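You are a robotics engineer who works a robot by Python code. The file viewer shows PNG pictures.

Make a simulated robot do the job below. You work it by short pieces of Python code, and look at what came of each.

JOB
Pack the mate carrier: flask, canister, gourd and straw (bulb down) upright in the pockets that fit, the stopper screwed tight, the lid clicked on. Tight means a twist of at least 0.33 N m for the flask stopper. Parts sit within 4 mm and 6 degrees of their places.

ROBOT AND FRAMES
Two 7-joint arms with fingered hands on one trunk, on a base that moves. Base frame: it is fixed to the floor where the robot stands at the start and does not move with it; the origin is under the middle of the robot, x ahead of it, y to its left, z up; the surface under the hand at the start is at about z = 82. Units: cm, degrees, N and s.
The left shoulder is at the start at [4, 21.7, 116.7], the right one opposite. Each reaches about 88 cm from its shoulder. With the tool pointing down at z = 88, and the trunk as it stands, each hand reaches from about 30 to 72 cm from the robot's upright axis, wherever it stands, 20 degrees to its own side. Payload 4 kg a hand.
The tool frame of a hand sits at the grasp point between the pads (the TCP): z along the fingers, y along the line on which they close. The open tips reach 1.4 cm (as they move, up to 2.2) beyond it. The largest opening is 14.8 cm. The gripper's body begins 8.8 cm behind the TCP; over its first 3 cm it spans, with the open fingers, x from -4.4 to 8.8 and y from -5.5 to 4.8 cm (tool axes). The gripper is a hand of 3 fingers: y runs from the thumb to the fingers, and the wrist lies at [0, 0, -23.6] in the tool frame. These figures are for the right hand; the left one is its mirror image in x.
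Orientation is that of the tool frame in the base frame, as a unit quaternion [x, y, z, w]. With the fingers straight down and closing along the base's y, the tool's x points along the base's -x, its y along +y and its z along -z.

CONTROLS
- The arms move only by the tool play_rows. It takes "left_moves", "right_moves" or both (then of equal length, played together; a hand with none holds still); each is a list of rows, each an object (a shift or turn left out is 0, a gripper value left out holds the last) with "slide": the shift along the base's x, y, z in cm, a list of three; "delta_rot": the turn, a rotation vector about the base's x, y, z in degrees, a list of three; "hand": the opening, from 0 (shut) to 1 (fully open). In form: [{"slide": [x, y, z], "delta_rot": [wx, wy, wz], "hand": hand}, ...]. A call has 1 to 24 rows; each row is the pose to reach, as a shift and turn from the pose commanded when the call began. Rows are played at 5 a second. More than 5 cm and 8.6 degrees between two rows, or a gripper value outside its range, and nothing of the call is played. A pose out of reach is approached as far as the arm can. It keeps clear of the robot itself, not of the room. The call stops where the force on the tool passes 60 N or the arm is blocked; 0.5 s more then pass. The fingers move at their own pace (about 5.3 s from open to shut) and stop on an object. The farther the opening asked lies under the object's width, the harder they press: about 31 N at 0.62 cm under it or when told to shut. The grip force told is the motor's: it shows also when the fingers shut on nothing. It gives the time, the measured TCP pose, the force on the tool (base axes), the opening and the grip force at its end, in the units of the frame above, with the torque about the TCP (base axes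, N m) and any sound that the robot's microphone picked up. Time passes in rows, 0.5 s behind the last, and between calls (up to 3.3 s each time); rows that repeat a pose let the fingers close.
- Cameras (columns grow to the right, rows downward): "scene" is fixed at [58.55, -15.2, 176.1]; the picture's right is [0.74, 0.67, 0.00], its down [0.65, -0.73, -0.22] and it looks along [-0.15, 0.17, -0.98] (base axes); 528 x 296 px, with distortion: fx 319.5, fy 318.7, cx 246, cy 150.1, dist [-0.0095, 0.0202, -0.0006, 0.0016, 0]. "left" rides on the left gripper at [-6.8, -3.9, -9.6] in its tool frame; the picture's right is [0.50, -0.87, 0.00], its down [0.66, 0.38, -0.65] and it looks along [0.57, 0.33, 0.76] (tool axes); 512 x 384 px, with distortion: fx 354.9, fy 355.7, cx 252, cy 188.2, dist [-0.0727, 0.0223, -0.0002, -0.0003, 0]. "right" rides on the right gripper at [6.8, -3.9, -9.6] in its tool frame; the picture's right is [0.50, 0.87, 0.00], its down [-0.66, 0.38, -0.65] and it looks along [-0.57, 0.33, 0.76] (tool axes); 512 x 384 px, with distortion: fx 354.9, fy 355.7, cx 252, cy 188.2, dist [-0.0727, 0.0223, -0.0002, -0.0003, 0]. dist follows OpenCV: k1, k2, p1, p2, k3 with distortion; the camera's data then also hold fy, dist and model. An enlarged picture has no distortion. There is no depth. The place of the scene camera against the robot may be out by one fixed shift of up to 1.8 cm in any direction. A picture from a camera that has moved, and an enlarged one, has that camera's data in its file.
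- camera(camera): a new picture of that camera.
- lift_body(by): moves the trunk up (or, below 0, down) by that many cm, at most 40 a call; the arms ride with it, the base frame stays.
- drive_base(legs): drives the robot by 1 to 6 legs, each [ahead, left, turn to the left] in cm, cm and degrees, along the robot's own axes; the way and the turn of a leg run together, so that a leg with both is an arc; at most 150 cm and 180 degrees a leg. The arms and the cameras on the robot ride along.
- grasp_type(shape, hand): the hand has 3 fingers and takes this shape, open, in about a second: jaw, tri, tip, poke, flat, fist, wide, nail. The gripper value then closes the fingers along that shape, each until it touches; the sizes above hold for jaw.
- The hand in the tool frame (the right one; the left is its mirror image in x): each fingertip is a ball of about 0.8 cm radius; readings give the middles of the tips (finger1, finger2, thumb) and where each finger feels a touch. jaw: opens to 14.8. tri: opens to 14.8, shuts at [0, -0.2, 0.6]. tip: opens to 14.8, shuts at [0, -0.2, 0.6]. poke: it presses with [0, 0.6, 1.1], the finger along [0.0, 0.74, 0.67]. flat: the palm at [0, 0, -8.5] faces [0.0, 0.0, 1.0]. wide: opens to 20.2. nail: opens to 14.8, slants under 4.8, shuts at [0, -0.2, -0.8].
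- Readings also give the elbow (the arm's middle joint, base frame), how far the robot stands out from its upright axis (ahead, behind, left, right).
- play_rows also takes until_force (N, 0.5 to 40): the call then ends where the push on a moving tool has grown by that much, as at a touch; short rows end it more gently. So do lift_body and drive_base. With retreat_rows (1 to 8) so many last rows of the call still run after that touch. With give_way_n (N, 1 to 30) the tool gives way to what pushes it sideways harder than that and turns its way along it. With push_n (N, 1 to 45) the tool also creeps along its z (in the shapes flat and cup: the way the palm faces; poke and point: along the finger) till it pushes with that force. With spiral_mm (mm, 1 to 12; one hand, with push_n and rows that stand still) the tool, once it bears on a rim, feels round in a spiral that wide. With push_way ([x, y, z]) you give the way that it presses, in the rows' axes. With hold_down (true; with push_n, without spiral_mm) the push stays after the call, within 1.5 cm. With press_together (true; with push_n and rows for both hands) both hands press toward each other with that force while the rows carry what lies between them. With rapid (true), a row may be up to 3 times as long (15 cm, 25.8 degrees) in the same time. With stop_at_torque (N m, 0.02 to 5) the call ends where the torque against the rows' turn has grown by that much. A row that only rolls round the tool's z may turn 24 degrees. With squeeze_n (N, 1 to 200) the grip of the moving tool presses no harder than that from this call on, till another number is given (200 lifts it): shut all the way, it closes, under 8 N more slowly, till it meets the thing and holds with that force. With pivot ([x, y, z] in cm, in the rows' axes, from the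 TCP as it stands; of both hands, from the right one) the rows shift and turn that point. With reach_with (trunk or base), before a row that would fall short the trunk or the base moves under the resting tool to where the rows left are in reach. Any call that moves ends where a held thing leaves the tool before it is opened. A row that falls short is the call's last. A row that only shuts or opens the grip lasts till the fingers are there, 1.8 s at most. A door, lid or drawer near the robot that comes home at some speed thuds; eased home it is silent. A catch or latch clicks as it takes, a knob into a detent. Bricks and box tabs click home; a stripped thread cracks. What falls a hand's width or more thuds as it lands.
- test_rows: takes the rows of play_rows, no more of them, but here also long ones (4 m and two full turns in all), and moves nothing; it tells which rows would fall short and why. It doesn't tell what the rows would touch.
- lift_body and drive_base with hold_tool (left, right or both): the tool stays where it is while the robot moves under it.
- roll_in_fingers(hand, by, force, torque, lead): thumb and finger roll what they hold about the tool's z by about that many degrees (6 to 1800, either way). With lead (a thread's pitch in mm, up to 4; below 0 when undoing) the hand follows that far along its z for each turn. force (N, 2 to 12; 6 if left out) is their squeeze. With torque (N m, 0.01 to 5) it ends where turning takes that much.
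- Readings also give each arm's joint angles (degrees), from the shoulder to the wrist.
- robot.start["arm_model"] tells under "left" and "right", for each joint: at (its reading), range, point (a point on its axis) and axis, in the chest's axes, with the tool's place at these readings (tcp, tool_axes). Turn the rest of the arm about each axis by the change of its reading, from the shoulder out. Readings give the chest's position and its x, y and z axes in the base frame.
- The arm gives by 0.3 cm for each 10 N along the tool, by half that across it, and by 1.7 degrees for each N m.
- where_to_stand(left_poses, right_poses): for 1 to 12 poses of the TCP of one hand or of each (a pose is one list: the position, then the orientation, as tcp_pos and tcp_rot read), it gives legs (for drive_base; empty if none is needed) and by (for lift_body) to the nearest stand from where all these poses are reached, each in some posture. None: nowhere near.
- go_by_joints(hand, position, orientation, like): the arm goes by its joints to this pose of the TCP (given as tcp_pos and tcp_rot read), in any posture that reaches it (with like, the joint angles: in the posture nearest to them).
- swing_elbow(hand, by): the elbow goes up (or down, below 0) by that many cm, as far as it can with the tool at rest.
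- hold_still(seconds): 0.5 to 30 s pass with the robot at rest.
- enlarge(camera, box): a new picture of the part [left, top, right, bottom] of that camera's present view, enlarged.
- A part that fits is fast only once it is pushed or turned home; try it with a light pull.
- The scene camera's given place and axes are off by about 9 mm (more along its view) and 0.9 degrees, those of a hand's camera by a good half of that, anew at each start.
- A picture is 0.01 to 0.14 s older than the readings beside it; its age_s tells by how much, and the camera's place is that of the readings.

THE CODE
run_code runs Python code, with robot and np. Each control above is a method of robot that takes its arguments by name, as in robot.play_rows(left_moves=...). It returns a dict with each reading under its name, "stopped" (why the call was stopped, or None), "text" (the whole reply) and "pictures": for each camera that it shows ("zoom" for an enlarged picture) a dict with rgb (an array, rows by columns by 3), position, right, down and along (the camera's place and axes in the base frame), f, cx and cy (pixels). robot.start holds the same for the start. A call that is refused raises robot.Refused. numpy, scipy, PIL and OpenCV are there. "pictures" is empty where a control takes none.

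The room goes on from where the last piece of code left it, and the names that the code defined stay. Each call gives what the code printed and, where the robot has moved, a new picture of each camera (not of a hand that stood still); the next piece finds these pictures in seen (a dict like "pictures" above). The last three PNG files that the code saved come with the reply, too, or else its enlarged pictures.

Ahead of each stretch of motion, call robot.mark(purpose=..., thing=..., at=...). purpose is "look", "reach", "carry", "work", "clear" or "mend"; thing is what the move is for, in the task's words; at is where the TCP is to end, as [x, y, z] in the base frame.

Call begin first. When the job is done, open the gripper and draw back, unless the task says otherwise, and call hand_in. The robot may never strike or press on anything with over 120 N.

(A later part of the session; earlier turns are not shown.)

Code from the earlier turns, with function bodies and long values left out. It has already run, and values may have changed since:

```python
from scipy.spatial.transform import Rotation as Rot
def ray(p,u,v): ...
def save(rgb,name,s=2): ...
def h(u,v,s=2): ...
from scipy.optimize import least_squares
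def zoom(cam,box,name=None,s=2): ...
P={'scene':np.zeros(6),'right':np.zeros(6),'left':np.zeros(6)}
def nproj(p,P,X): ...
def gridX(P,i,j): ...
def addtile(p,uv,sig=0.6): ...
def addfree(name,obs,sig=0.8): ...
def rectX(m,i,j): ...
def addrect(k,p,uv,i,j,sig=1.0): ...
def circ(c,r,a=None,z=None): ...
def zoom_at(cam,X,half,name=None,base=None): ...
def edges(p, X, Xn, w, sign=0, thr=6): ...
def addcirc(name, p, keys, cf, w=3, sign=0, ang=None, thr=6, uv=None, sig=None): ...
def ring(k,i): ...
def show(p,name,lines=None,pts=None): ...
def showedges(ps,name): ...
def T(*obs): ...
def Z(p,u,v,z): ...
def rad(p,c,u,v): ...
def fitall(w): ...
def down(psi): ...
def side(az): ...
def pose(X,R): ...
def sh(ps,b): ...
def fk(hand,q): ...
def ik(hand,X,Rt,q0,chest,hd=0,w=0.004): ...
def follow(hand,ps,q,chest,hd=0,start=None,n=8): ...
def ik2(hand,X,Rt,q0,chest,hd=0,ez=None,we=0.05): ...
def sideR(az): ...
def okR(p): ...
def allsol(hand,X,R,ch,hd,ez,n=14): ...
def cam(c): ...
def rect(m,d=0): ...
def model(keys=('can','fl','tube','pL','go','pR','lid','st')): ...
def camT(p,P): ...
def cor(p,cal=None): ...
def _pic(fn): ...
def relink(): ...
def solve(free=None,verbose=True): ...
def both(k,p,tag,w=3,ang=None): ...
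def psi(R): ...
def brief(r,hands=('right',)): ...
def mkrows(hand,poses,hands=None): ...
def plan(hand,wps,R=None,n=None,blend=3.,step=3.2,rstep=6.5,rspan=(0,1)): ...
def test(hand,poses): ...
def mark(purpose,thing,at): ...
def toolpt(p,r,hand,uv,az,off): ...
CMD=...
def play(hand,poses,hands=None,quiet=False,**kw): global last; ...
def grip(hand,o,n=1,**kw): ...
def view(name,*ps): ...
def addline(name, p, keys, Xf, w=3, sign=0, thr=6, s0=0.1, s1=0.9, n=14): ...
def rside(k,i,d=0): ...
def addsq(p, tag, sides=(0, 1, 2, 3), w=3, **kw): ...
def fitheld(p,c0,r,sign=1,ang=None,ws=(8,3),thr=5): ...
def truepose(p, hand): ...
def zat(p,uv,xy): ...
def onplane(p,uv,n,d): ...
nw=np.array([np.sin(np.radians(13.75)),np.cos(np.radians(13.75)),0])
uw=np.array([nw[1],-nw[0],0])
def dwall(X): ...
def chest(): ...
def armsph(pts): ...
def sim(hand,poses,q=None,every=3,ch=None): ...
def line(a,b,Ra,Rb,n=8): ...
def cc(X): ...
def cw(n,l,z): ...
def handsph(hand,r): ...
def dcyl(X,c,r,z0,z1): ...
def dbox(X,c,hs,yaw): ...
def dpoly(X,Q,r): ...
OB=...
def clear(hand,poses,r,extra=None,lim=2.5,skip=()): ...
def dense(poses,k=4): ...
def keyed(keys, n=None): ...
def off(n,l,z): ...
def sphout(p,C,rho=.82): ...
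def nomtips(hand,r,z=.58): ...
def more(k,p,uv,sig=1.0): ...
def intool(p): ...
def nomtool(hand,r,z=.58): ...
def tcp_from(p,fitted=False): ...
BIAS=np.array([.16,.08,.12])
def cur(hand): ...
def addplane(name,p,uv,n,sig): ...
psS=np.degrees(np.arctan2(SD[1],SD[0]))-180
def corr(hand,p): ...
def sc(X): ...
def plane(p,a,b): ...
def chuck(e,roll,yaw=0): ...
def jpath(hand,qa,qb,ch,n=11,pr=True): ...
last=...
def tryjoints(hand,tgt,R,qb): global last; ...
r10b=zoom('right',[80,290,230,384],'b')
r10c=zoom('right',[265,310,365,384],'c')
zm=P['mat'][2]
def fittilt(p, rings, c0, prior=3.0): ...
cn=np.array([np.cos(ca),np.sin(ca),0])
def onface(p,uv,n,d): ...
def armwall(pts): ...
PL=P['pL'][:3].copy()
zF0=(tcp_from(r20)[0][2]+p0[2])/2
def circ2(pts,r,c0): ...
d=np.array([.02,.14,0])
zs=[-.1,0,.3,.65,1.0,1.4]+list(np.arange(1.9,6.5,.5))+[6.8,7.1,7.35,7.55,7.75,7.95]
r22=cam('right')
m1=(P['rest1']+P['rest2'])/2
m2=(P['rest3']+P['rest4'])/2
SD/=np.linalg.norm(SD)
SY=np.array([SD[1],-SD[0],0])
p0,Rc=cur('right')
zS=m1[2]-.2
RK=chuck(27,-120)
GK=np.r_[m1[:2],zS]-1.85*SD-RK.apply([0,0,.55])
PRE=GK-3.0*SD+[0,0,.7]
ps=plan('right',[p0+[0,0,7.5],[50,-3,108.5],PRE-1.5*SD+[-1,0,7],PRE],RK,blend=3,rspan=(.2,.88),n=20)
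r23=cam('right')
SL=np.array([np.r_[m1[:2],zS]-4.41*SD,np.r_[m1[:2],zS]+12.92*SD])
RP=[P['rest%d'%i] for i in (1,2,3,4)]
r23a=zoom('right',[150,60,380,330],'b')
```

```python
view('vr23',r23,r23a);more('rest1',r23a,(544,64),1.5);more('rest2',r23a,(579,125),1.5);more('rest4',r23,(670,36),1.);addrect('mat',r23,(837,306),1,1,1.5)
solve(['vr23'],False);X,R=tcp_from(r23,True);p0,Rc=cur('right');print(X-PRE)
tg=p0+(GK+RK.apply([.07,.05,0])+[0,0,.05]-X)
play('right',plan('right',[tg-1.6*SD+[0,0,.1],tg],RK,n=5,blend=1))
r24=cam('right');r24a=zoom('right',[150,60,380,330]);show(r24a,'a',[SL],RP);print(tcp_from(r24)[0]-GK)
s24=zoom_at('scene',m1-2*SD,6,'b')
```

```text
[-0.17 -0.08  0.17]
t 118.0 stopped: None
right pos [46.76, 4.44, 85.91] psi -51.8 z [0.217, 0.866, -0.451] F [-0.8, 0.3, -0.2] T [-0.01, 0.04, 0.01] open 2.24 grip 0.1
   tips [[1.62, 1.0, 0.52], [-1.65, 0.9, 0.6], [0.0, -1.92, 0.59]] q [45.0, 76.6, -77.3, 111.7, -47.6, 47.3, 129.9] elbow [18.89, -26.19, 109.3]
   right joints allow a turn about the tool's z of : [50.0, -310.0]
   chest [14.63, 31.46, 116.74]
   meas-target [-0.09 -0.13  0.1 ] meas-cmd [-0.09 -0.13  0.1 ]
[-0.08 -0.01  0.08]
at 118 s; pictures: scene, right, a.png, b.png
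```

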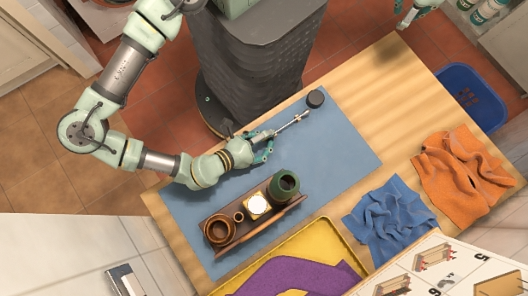

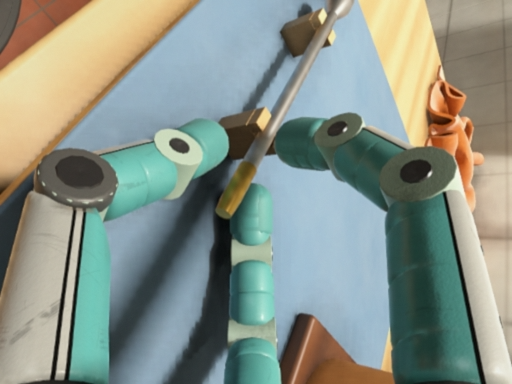

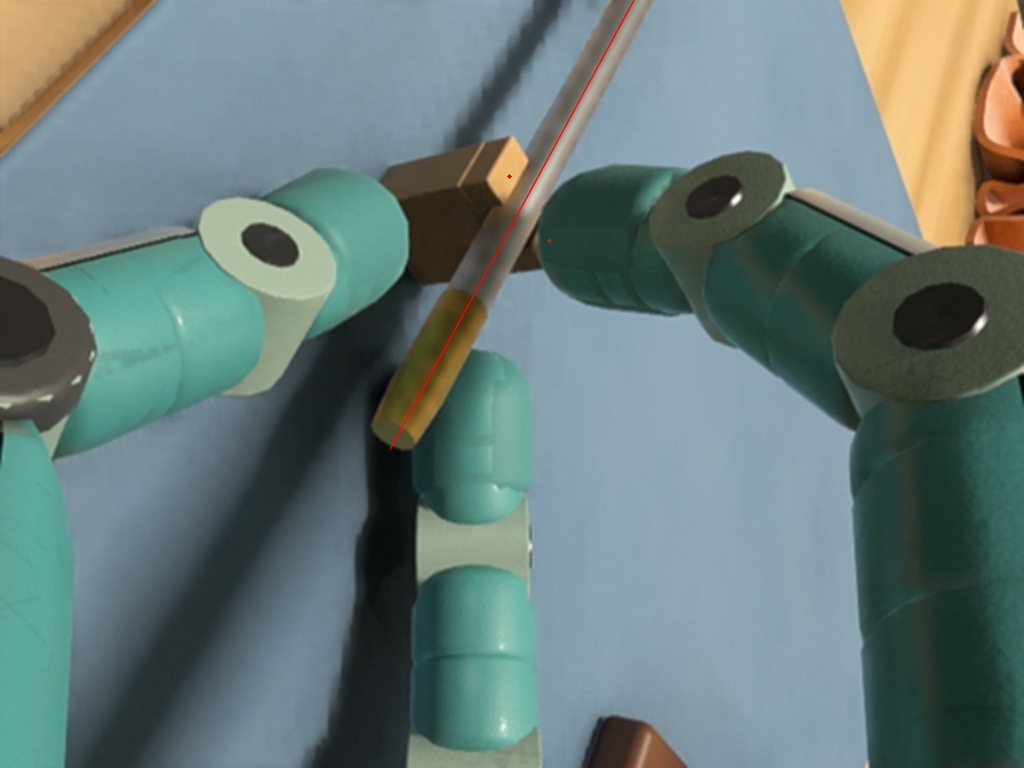

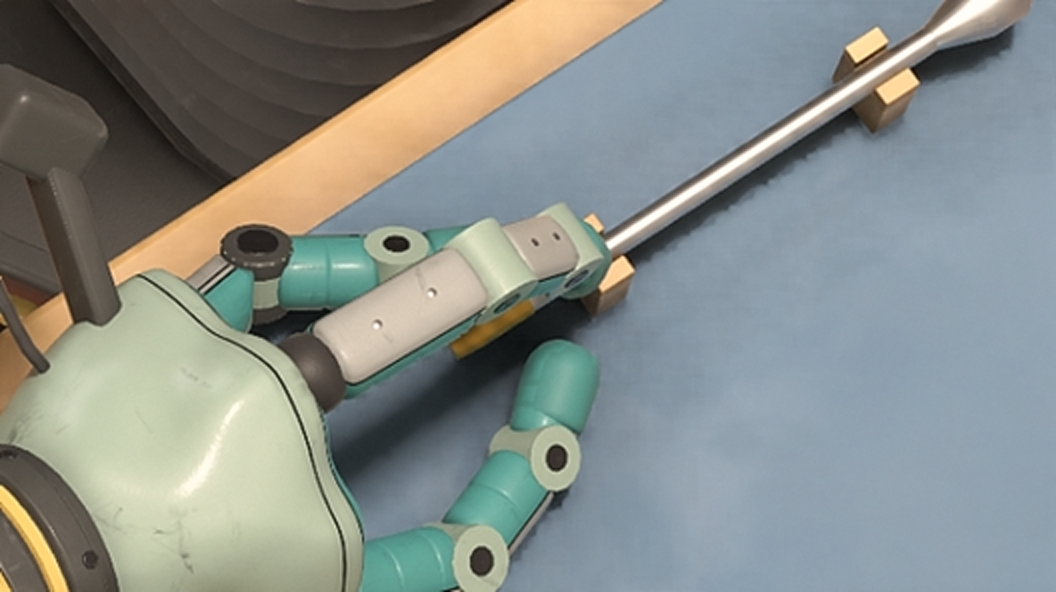

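```python
grip('right',0,1,squeeze_n=16)
r25a=zoom('right',[150,0,380,270],'a');s25=zoom_at('scene',m1-2*SD,6,'b')
```

```text
t 119.6 stopped: None
right pos [46.75, 4.48, 85.96] psi -51.4 z [0.214, 0.869, -0.446] F [0.2, 0.5, 1.6] T [0.16, -0.03, 0.01] open 0.44 grip 15.5
   tips [[0.78, 0.47, 0.51], [-0.76, 0.47, 0.65], [0.02, -0.92, 0.52]] q [44.9, 76.5, -77.2, 111.7, -47.3, 47.3, 129.5] elbow [18.89, -26.19, 109.3]
   left_mean force : [-0.08, 0.01, 0.03]
   right_mean force : [0.11, 0.01, 0.22]
   right_touch : [[0.49, 0.27, 1.01], [-0.41, 0.15, 0.43], [-0.23, -0.35, 0.45]]
   right joints allow a turn about the tool's z of : [50.0, -310.0]
   chest [14.62, 31.47, 116.74]
   meas-target [-0.01  0.04  0.05] meas-cmd [-0.1  -0.09  0.15]
at 120 s; pictures: scene, right, a.png, b.png
```

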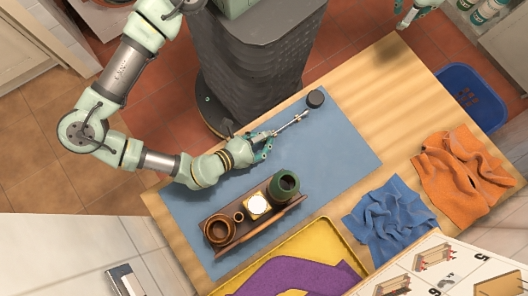

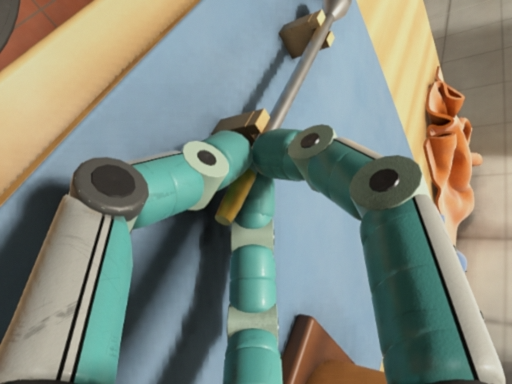

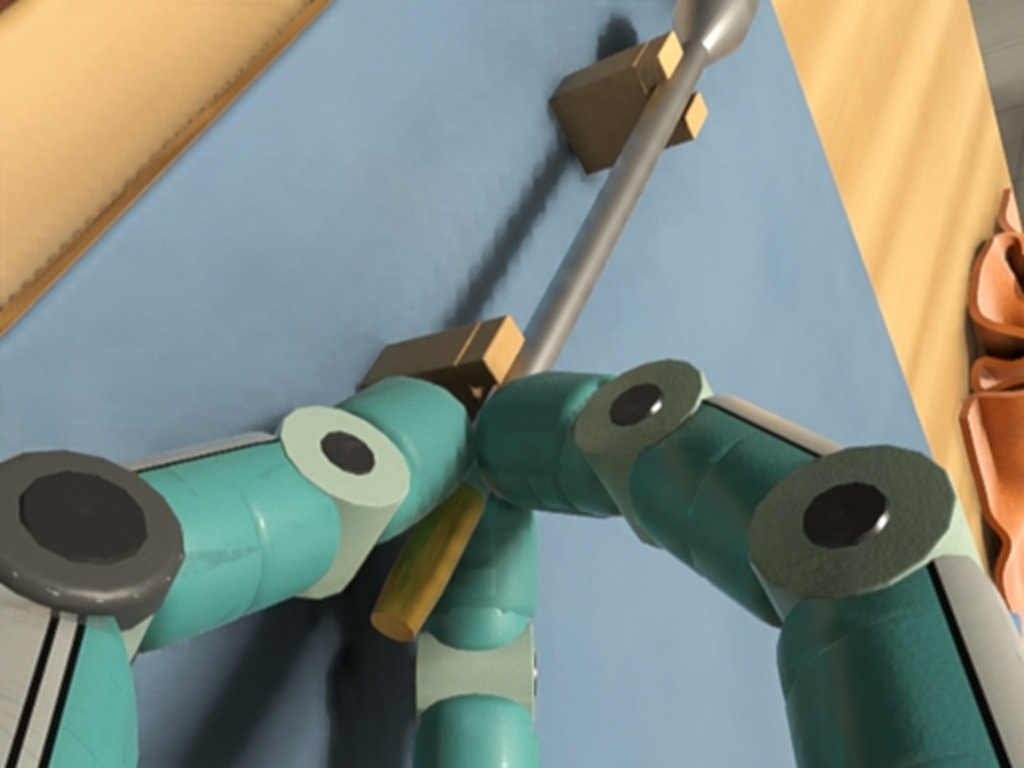

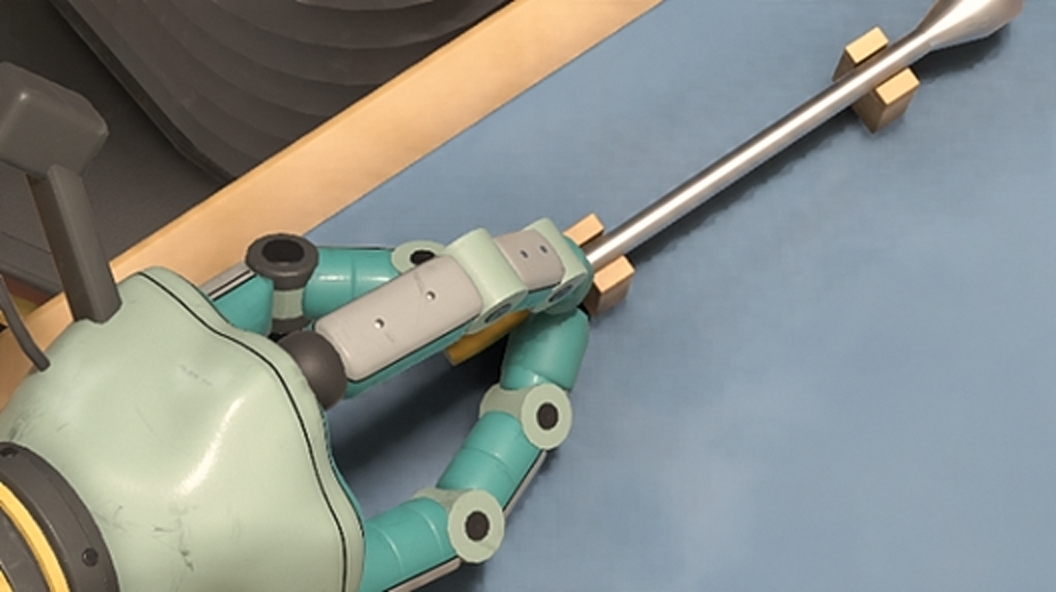

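```python
p0,Rc=cur('right');TB=P['tube'][:3].copy()
mark('carry','straw',np.r_[TB[:2],99.6]-BIAS)
ds=[(10*(1-np.cos(a)),10*np.sin(a)) for a in np.radians([2,6,11,16,21,26])]+[(1.25,5.4),(1.3,6.3)]
play('right',[(p0+a*SD+[0,0,b],Rc) for a,b in ds])
r26a=zoom('right',[150,0,380,270],'a');s26=zoom_at('scene',m1+5*SD+[0,0,3],8,'b')
```

```text
t 121.9 stopped: None
right pos [47.07, 5.68, 91.95] psi -51.7 z [0.214, 0.867, -0.451] F [0.4, 0.6, -0.8] T [-0.01, 0.03, -0.03] open 0.47 grip 11.4
   tips [[0.76, 0.41, 0.49], [-0.71, 0.37, 0.46], [0.02, -0.8, 0.48]] q [52.1, 79.6, -75.4, 119.4, -52.2, 47.6, 143.1] elbow [18.37, -26.47, 111.78]
   right_touch : [[0.34, 0.14, 0.57], [-0.19, 0.25, 0.44], [0.0, -0.3, 0.4]]
   right joints allow a turn about the tool's z of : [30.0, -320.0]
   chest [14.63, 31.46, 116.74]
   meas-target [ 0.01 -0.06 -0.31] meas-cmd [-0.09 -0.15 -0.16]
at 122 s; pictures: scene, right, a.png, b.png
```

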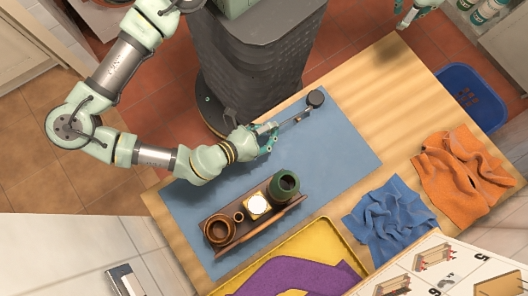

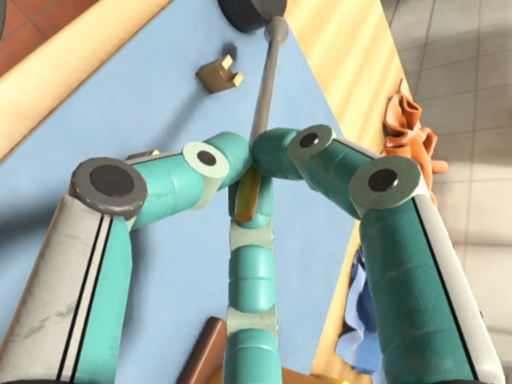

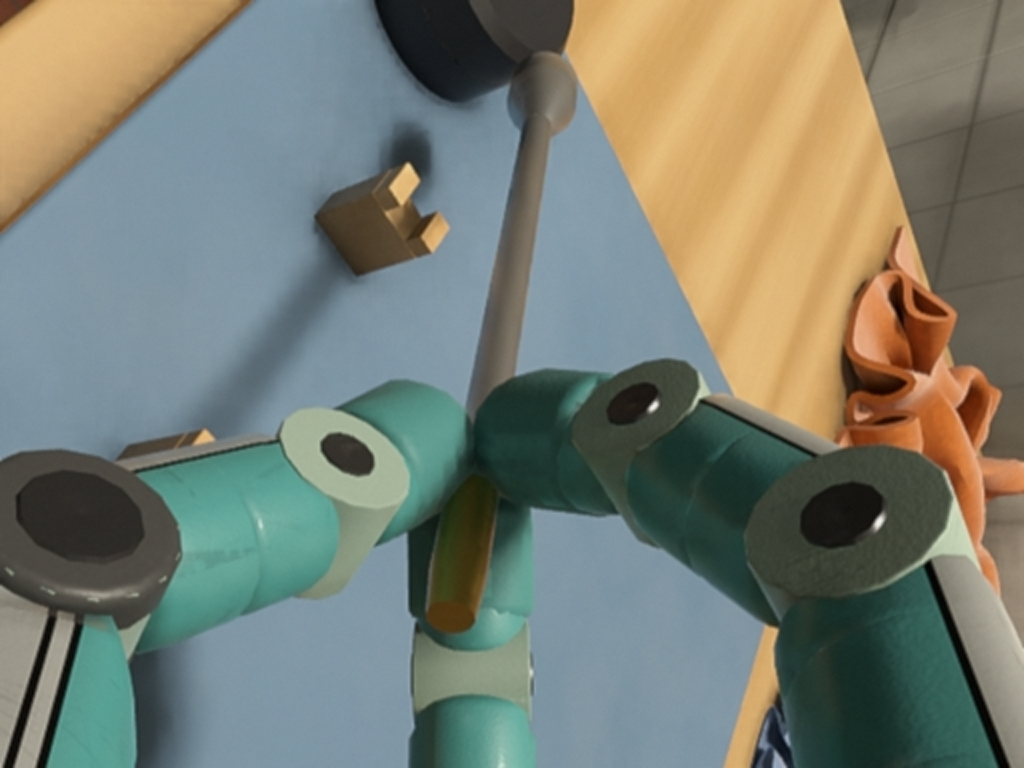

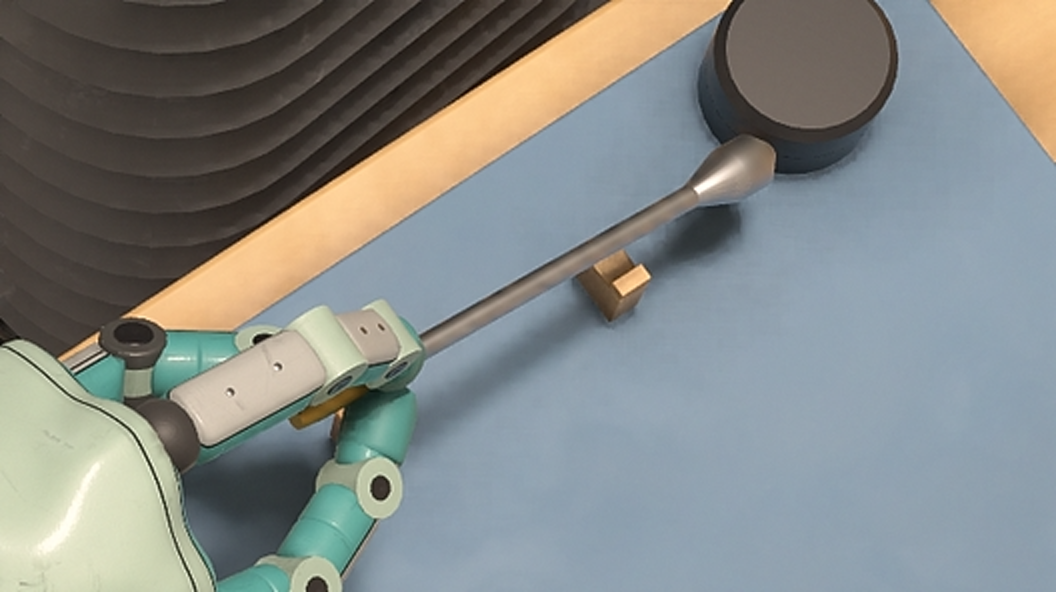

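```python
def strawfit(p,uvb,uvt,L=17.33-1.2):
    # bulb centre and mouth end in the tool frame; the stem passes the tips' middle
    q=cor(intool(p));o,db=ray(q,*h(*uvb));_,dt=ray(q,*h(*uvt));M=np.array([-.05,0,.48])
    def f(x):
        B=o+db*x[0];Tt=o+dt*x[1];u=(B-Tt)/np.linalg.norm(B-Tt);return np.r_[(np.linalg.norm(B-Tt)-L)*5,np.cross(M-Tt,u)]
    s=least_squares(f,[25,11]);B=o+db*s.x[0];Tt=o+dt*s.x[1];u=(B-Tt)/np.linalg.norm(B-Tt);return B,Tt,u,s.fun
B,Tt,u,e=strawfit(r26a,(543,97),(451,618));print(B,Tt,u,np.degrees(np.arccos(u[2])),e)
OB['straw']=lambda X:np.minimum(dbox(X,np.r_[m1[:2],84.5],[.4,.93,1.35],psS),dbox(X,np.r_[m2[:2],84.5],[.4,.93,1.35],psS))
p0,Rc=cur('right')
ps=plan('right',[p0+[0,-1,8],[48,-12,111.5],np.r_[TB[:2],111.5]-3*cn,np.r_[TB[:2],110.5]-1.0*cn],down(14),blend=5,rspan=(.05,.8),n=18)
stS=np.array([[*(np.array([0,0,.5])+uu*s_),r_] for uu in (u,np.array([0,0,1.])) for s_,r_ in [(3,.35),(5,.35),(7,.35),(9,.35),(11,.35),(13.3,.9),(14,.6)]])
print(clear('right',dense(ps),.9,stS,lim=4));sim('right',ps+[(np.r_[TB[:2],99.6],down(14))],every=3);test('right',ps)
```

```text
[ 1.62  0.98 13.93] [-0.32 -0.08 -2.05] [0.12 0.07 0.99] 7.890639188444124 [-0.   -0.08  0.03  0.01]
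{'stopper': (2.05, 0), 'table': (2.8, 0), 'straw': (1.52, 0), 'flask': (3.72, 16), 'can': (2.6, 67), 'tube': (2.56, 67), 'gourd': (3.93, 67)}
2 [47.2  5.1 96.8] [ 62.  78. -73. 119. -63.  62. 146.] err 0.00 elbow [ 19. -27. 113.] wall 8.1
5 [ 47.4   1.5 102.3] [ 79.  73. -71. 113. -79.  94. 131.] err 0.00 elbow [ 23. -26. 115.] wall 6.5
8 [ 47.6  -4.1 106.1] [ 95.  69. -77. 106. -98. 120. 103.] err 0.00 elbow [ 26. -25. 119.] wall 6.3
11 [ 48.   -9.7 109.8] [ 112.   67.  -89.  104. -116.  136.   72.] err 0.00 elbow [ 26. -25. 123.] wall 7.1
14 [ 51.3 -15.1 111.5] [ 121.   64.  -98.   97. -126.  137.   50.] err 0.00 elbow [ 26. -24. 126.] wall 7.0
17 [ 55.1 -17.3 110.5] [ 118.   60. -100.   87. -126.  133.   45.] err 0.00 elbow [ 29. -23. 126.] wall 6.9
18 [ 56.1 -17.6  99.6] [ 102.   63.  -96.   91. -123.  116.   57.] err 0.00 elbow [ 29. -24. 121.] wall 6.2
min wall 6.2
every row is in reach
right fingertips at the last pose, as now bent (base frame): [[54.2, -17.1, 110.0], [55.6, -16.8, 110.0], [55.2, -18.1, 110.0]]
at 122 s; pictures: scene
```

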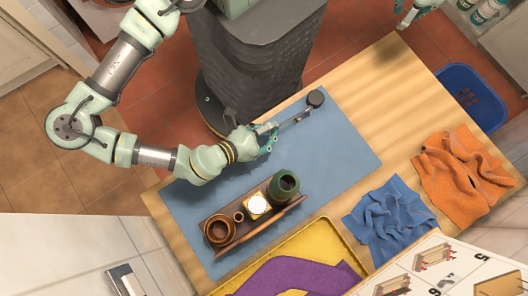

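```python
ps=plan('right',[p0+[0,-1,8],[48,-12,111.5],np.r_[TB[:2],111.5]-2*cn,np.r_[TB[:2],110]],down(14),blend=5,rspan=(.05,.8),n=18)
play('right',ps)
r27=cam('right');r27a=zoom('right',[150,0,380,270]);show(r27a,'a',model(('tube','pL')));r27b=zoom('right',[205,0,305,75],'b');print(tcp_from(r27)[0])
```

```text
t 126.1 stopped: None
right pos [56.05, -17.56, 109.99] psi 14.1 z [0.004, 0.002, -1.0] F [0.7, 0.0, -0.3] T [-0.05, 0.02, 0.0] open 0.45 grip 11.2
   tips [[0.8, 0.37, 0.61], [-0.71, 0.37, 0.46], [0.02, -0.8, 0.48]] q [115.6, 60.4, -96.6, 86.0, -128.4, 134.6, 44.2] elbow [29.59, -22.9, 125.47]
   right_touch : [[0.27, 0.17, 0.64], [-0.36, 0.16, 0.45], [-0.02, -0.24, 0.4]]
   right joints allow a turn about the tool's z of : [150.0, -220.0]
   chest [14.73, 31.46, 116.76]
   meas-target [0.1  0.12 0.11] meas-cmd [ 0.02 -0.03 -0.05]
[ 56.14 -17.43 110.14]
at 126 s; pictures: scene, right, a.png, b.png
```

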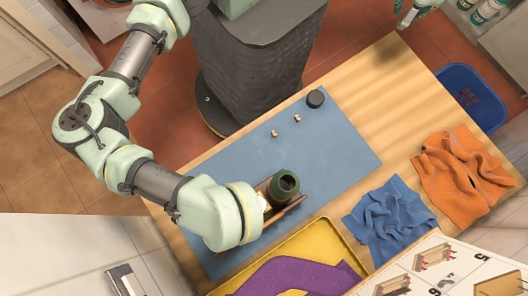

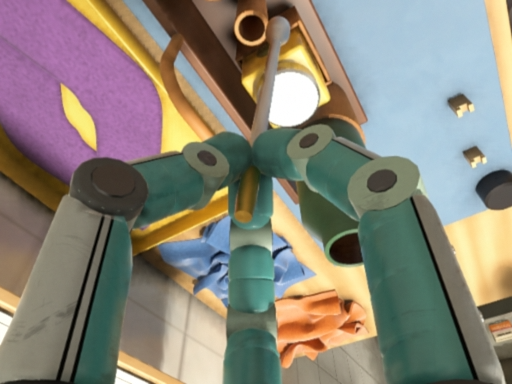

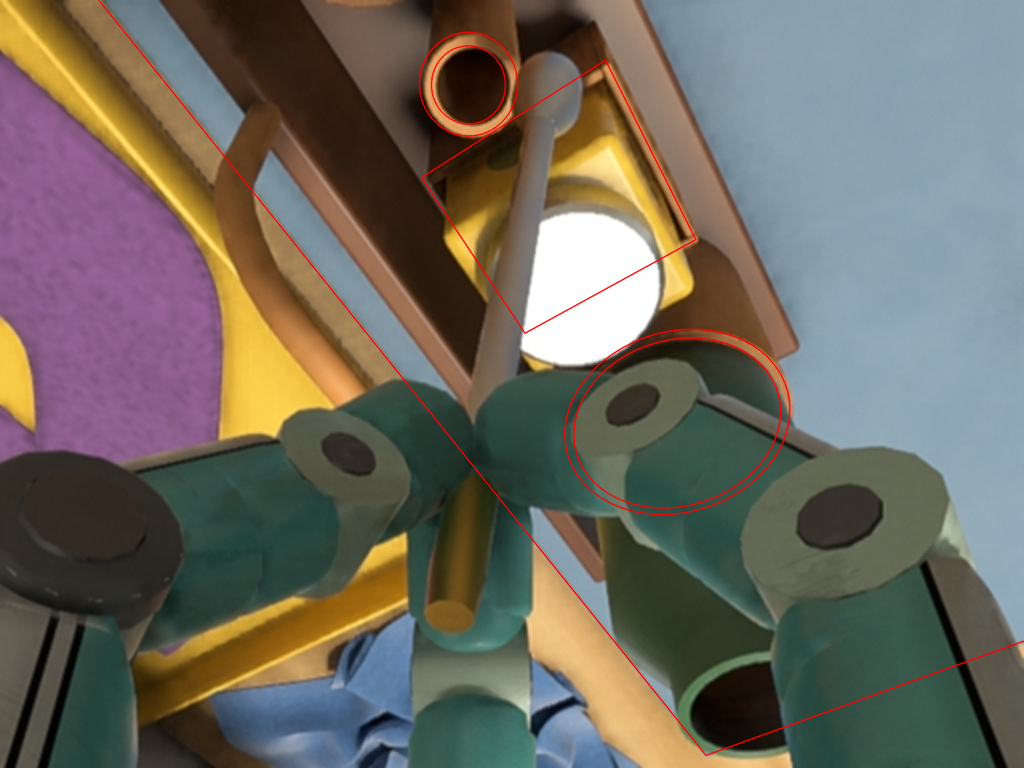

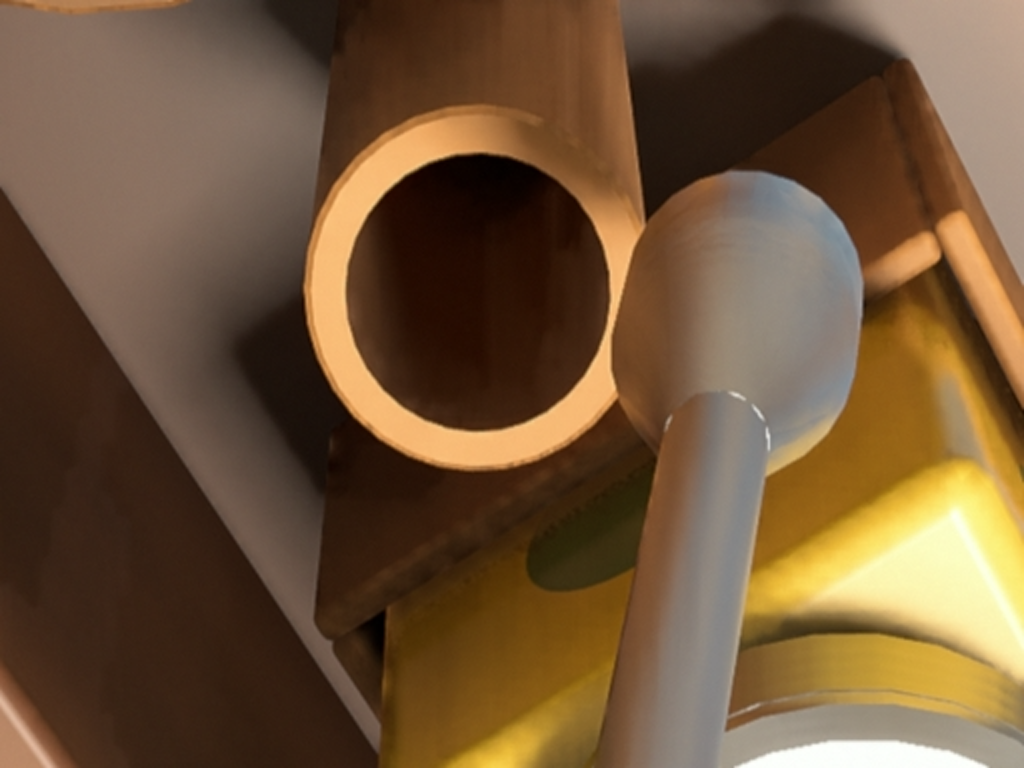

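```python
def strawfit2(pb,uvb,uvn,pt,uvt):
    o,db=ray(cor(intool(pb)),*h(*uvb));_,dn=ray(cor(intool(pb)),*h(*uvn));_,dt=ray(cor(intool(pt)),*h(*uvt));M=np.array([-.06,0.02,.48])
    def f(x):
        B=o+db*x[0];Tt=o+dt*x[1];u=(B-Tt)/np.linalg.norm(B-Tt);return np.r_[(np.linalg.norm(B-Tt)-16.03)*5,np.cross(M-Tt,u),np.cross(B-1.77*u-o,dn)*.3]
    s=least_squares(f,[25,11]);B=o+db*s.x[0];Tt=o+dt*s.x[1];u=(B-Tt)/np.linalg.norm(B-Tt);return B,Tt,u,s.fun
view('vr27',r27,r27a,r27b)
for w in (9,3): both('tube',r27b,'v27',w);solve(['vr27'],False)
addrect('sq',r27b,(961,207),-1,-1,2);solve(['vr27'],False)
X,R=tcp_from(r27,True);print(P['vr27'],X)
B,Tt,u,e=strawfit2(r27b,(738,322),(717,440),r27a,(450,617));print(B,Tt,u,e)
uW=R.apply(u);ax=np.cross(uW,[0,0,-1.]);dR=Rot.from_rotvec(ax/np.linalg.norm(ax)*np.arcsin(np.linalg.norm(ax)));Rn=dR*R
Xn=np.r_[TB[:2],TB[2]+1.3+.7]-Rn.apply(B);print(Xn,np.degrees(dR.magnitude()))
print(clear('right',[(Xn-[0,0,z],Rn) for z in np.arange(0,9.5,.5)],1.6,lim=4))
p0,Rc=cur('right')
play('right',plan('right',[p0+Xn-X],dR*Rc,n=5))
r28=cam('right');r28a=zoom('right',[150,0,380,270]);save(r28a['rgb'],'a');r28b=zoom('right',[205,0,305,75]);show(r28b,'b',model(('tube',)));print(tcp_from(r28)[0]-Xn)
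```

```text
[-0.06 -0.02  0.02  0.07 -0.12 -0.12] [ 56.19 -17.5  110.11]
[ 1.72  1.02 13.86] [-0.36 -0.08 -2.  ] [0.13 0.07 0.99] [-0.   -0.07  0.03  0.01 -0.01 -0.01  0.  ]
[ 56.03 -17.68 108.84] 8.278828181903075
{'handle': (1.9, 18), 'can': (3.68, 18)}
t 127.6 stopped: None
right pos [55.91, -17.78, 108.62] psi 14.3 z [0.14, -0.031, -0.99] F [-0.1, 0.5, -0.4] T [-0.03, 0.0, -0.01] open 0.46 grip 11.5
   tips [[0.75, 0.47, 0.46], [-0.84, 0.41, 0.46], [0.02, -0.8, 0.48]] q [111.3, 66.2, -90.4, 95.9, -128.7, 126.1, 53.4] elbow [26.97, -24.44, 123.22]
   right_touch : [[0.32, 0.17, 0.61], [-0.3, 0.27, 0.43], [0.02, -0.29, 0.45]]
   right joints allow a turn about the tool's z of : [140.0, -230.0]
   chest [14.7, 31.45, 116.76]
   meas-target [ 0.02 -0.04 -0.1 ] meas-cmd [ 0.04 -0.08 -0.16]
[-0.08  0.08  0.04]
at 128 s; pictures: scene, right, a.png, b.png
```

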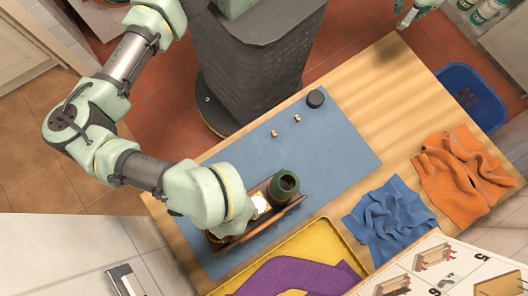

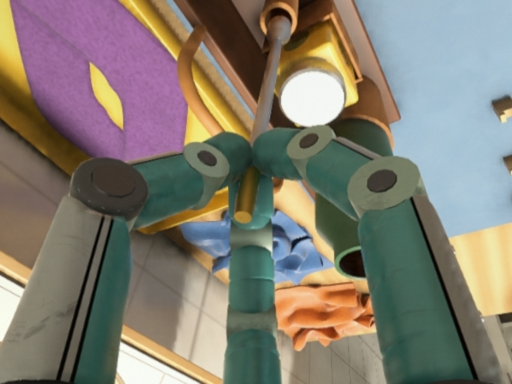

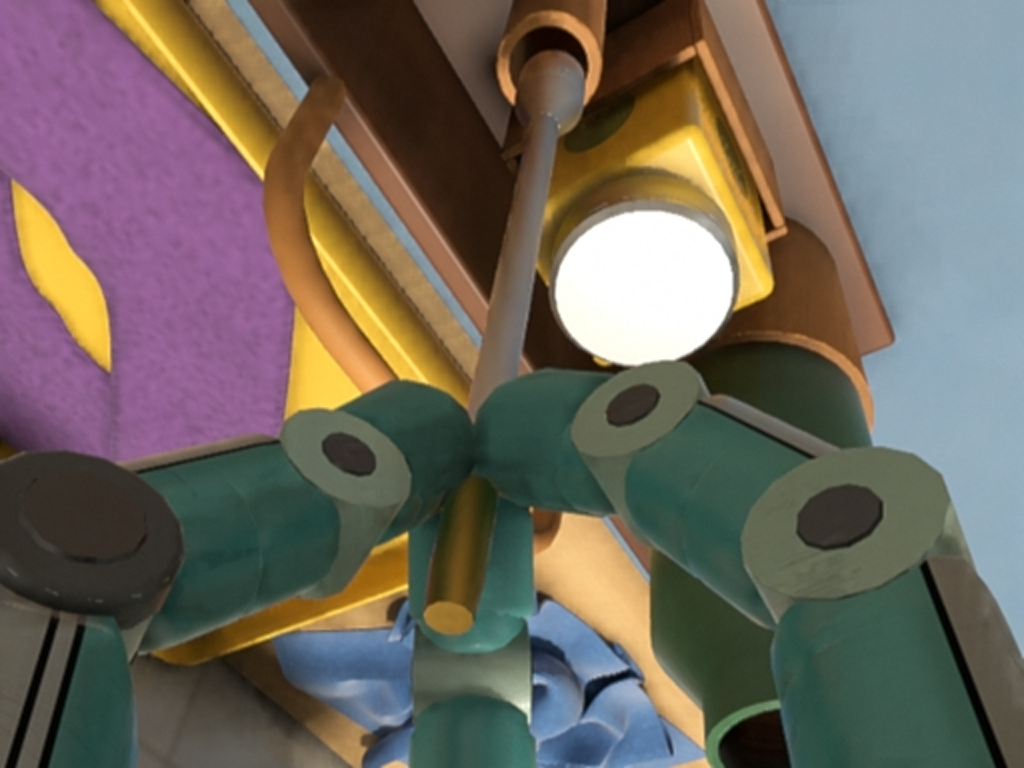

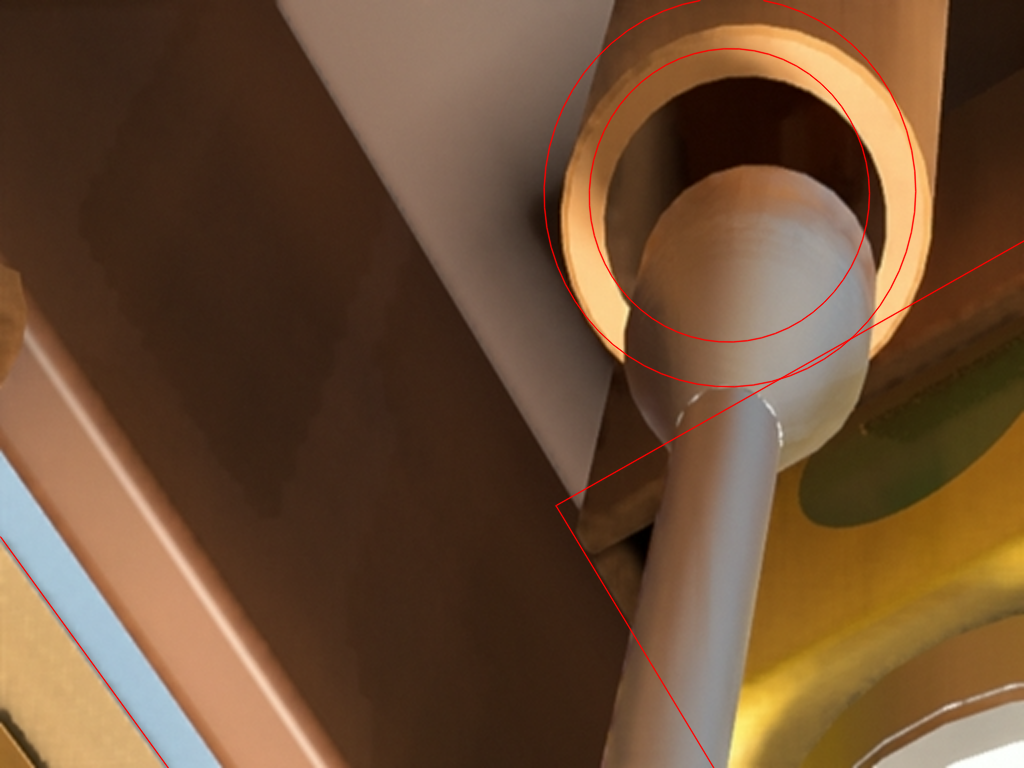

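```python
print(cur('right'))
print({k:np.round(v,2) for k,v in P.items()})
```

```text
(array([ 56.07, -17.7 , 108.74]), Rotation.from_matrix(array([[-0.96, -0.24,  0.14],
                            [-0.24,  0.97, -0.03],
                            [-0.13, -0.06, -0.99]])))
{'scene': array([-0.69,  0.51,  0.39, -0.8 , -0.62, -0.19]), 'right': array([ 0.15,  0.23, -0.86,  0.15, -0.46,  0.49]), 'left': array([-0.17, -0.06, -0.12, -0.06, -0.43,  0.07]), 'grid': array([ 25.17,  63.79, -13.93,  19.98]), 'strawtip': array([46.23,  2.38, 85.67]), 'cloth': array([81.26, 22.53, 82.17]), 'rest1': array([46.76,  7.03, 85.84]), 'rest2': array([48.  ,  6.71, 85.83]), 'rest4': array([50.03, 14.95, 85.85]), 'mat': array([ 55.16,  -3.29,  83.23, -13.84,  14.94,  29.44]), 'sq': array([ 57.52, -12.18,  89.51, -14.56,   3.25]), 'can': array([ 44.22, -15.53,  93.57,   1.78,   2.04]), 'fl': array([ 44.15, -24.59, 103.41,   1.78,   2.1 ]), 'tube': array([ 56.11, -17.6 ,  92.84,   0.98,   1.3 ]), 'pL': array([59.47, -4.65, 92.34,  3.52,  3.83]), 'go': array([46.08, -5.65, 91.56,  2.58,  3.  ]), 'lid': array([71.08, 10.83, 84.94,  2.3 ]), 'pR': array([ 54.58, -23.5 ,  88.52,   3.92,   4.23]), 'st': array([49.41, 23.22, 86.31,  2.3 ]), 'vr0': array([-0.01,  0.05, -0.02,  0.1 , -0.02,  0.  ]), 'vl0': array([-0.02,  0.05, -0.02, -0.01, -0.08, -0.01]), 'vr1': array([-0.01, -0.03,  0.13,  0.01, -0.02, -0.08]), 'vl1': array([-0.01,  0.02, -0.01, -0.07,  0.01,  0.01]), 'vr2': array([-0.04, -0.02, -0.04,  0.04,  0.05,  0.05]), 'vr3': array([-0.1 , -0.07, -0.09, -0.  , -0.1 ,  0.01]), 'vr5': array([ 0.1 , -0.07, -0.09,  0.11,  0.07,  0.03]), 'vr7': array([-0.02, -0.04,  0.04,  0.05, -0.03, -0.04]), 'vl2': array([ 0.01, -0.11, -0.04, -0.05, -0.07,  0.14]), 'rest3': array([48.8 , 15.27, 85.86]), 'hg':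 array([-0.02, -0.13, -0.41]), 'fa': array([ 0.7 , -8.58,  0.88]), 'fb': array([7.9 , 3.83, 0.75]), 'fc': array([-6.69,  3.85,  1.1 ]), 'vl3': array([ 0.04,  0.09,  0.06, -0.06,  0.03, -0.01]), 'vl5': array([ 0.03,  0.  ,  0.03,  0.04,  0.06, -0.03]), 'vl6': array([ 0.03,  0.05,  0.  , -0.06,  0.05, -0.02]), 'vla': array([-0.04,  0.03, -0.01, -0.05, -0.03, -0.03]), 'vl7': array([ 0.05,  0.02,  0.03, -0.01,  0.05,  0.  ]), 'vl10': array([0.06, 0.  , 0.01, 0.  , 0.08, 0.01]), 'cb': array([ 44.21, -15.54,  92.17, -24.27,   2.76]), 'vr9': array([ 0.01, -0.01, -0.06,  0.06, -0.03,  0.01]), 'vr10': array([-0.02, -0.04,  0.02, -0.04,  0.05,  0.05]), 'vr12': array([ 0.03,  0.02, -0.05,  0.04, -0.09,  0.06]), 'vr17': array([ 0.05, -0.1 ,  0.04,  0.03,  0.04,  0.04]), 'vr19': array([ 0.01,  0.13,  0.04,  0.07, -0.05, -0.02]), 'vr23': array([ 0.  ,  0.01, -0.  , -0.02, -0.02,  0.03]), 'vr27': array([-0.06, -0.02,  0.02,  0.07, -0.12, -0.12])}
at 128 s; pictures: none, as the robot has not moved
```

```python
X,R=cur('right')
Bt=np.array([1.72,1.02,13.86])
Bw=X+R.apply(Bt);print('bulb',Bw,'TB',TB)
pb=zoom_at('right',[TB[0],TB[1],93.5],2.5,'r29b')
ps=zoom_at('scene',[TB[0],TB[1],95],8,'s29')
show(pb,'r29m',[circ([TB[0],TB[1],92.86],.98),circ([TB[0],TB[1],92.86],1.3)],[Bw])
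```

```text
bulb [ 56.12 -17.56  94.74] TB [ 56.11 -17.6   92.84]
at 128 s; pictures: r29b.png, s29.png, r29m.png
```

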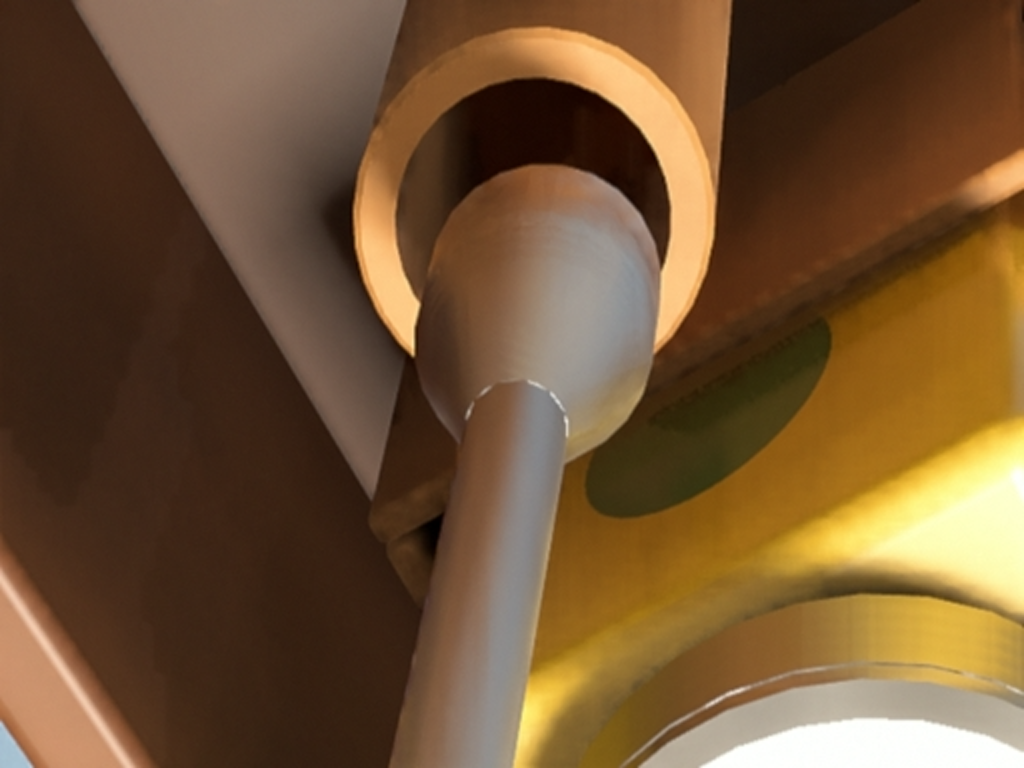

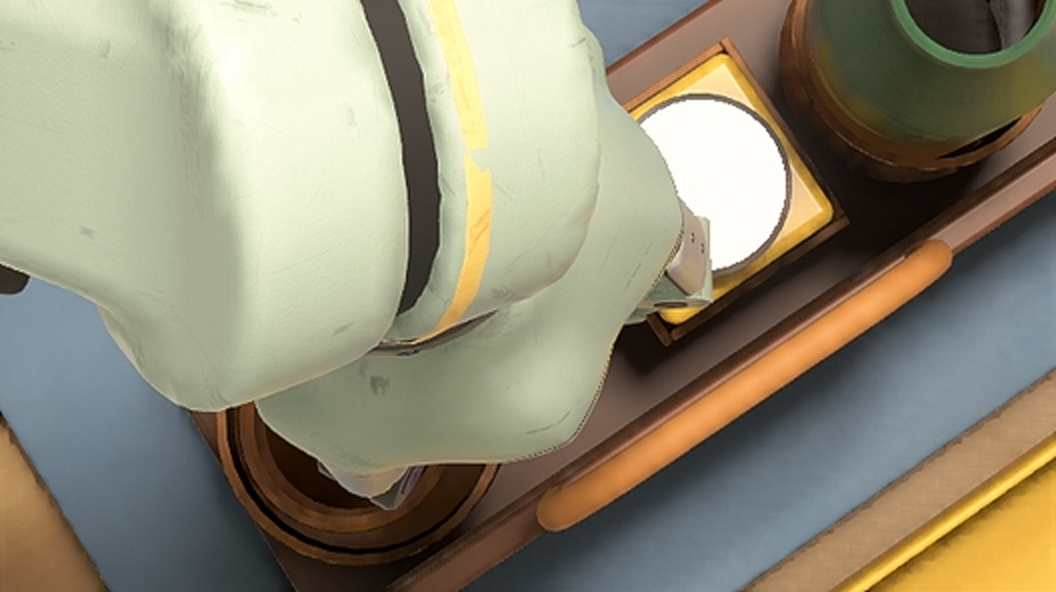

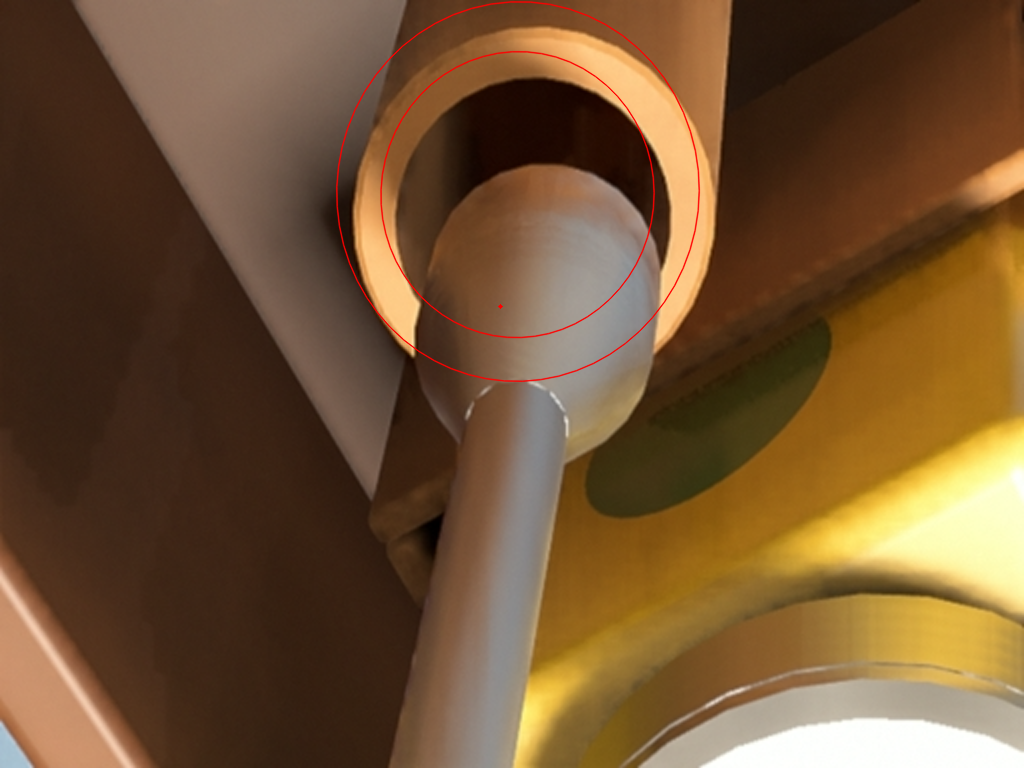

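```python
c_t=np.array(Z(pb,534,219,92.86));c_b=np.array(Z(pb,538,315,94.74))
print(c_t,c_b,c_t-c_b)
d=(c_t-c_b);d[2]=0
print(CMD['right'],cur('right')[0])
X,R=cur('right')
poses=[(X+d*min(1,(i+1)/2)+[0,0,-dz],R) for i,dz in enumerate([.25,.6,1.,1.4,1.8,2.2,2.6,3.0])]
print(clear('right',[(X+d+[0,0,-9.2],R)],1.6,lim=3,skip=('straw',)))
sim('right',[(X+d+[0,0,-z],R) for z in (3,6,9.2)],every=1)
print(last['right_ft_force'],last['right_wrist_torque'],last['right_grip_force'])
```

```text
[ 56.11 -17.41  92.86] [ 55.97 -17.34  94.74] [ 0.14 -0.07 -1.88]
[ 56.03 -17.62 108.9 ] [ 56.07 -17.7  108.74]
{'handle': (1.65, 0)}
0 [ 56.2 -17.8 105.7] [ 108.   66.  -92.   96. -127.  119.   57.] err 0.00 elbow [ 27. -25. 122.] wall 5.8
1 [ 56.2 -17.8 102.7] [ 103.   67.  -91.   98. -126.  115.   61.] err 0.00 elbow [ 27. -25. 121.] wall 5.6
2 [ 56.2 -17.8  99.5] [  99.   68.  -91.  100. -126.  109.   64.] err 0.00 elbow [ 26. -25. 119.] wall 5.5
min wall 5.5
[-0.1, 0.5, -0.4] [-0.03, 0.0, -0.01] 11.5
at 128 s; pictures: none, as the robot has not moved
```

```python
X,R=cur('right')
dd=d*0.85
dzs=[.25,.6,1.,1.4,1.8,2.25,2.7,3.15,3.6,4.1,4.6,5.1,5.6,6.1,6.6,7.1,7.6,8.,8.4,8.7,8.95,9.15,9.3,9.45]
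poses=[(X+dd*min(1,(i+1)/2)+[0,0,-dz],R) for i,dz in enumerate(dzs)]
mark('carry','straw',X+dd+[0,0,-9.2]-BIAS)
play('right',poses,until_force=2.0)
pb=zoom_at('right',[TB[0],TB[1],94.5],4,'r30b')
```

```text
t 133.1 stopped: stopped in row 24 (right hand): the force on the tool changed by as much as was asked; the commanded pose now lies on the row's line, as far along as the tool got
right pos [55.87, -17.81, 99.42] psi 14.3 z [0.14, -0.029, -0.99] F [-0.5, 0.2, 0.8] T [0.0, 0.0, -0.01] open 0.57 grip 11.9
   tips [[0.82, 0.45, 0.5], [-0.84, 0.41, 0.46], [-0.04, -0.81, 0.39]] q [97.1, 69.4, -87.6, 101.2, -127.1, 111.5, 63.3] elbow [25.78, -25.24, 118.88]
   right_touch : [[0.31, 0.23, 0.61], [-0.28, 0.23, 0.39], [-0.05, -0.33, 0.25]]
   right joints allow a turn about the tool's z of : [130.0, -240.0]
   stopped in row 24 (right hand) : the force on the tool changed by as much as was asked; the commanded pose now lies on the row's line, as far along as the tool got
   chest [14.72, 31.44, 116.76]
   meas-target [-0.16  0.03  0.25] meas-cmd [0. 0. 0.]
at 133 s; pictures: scene, right, r30b.png
```

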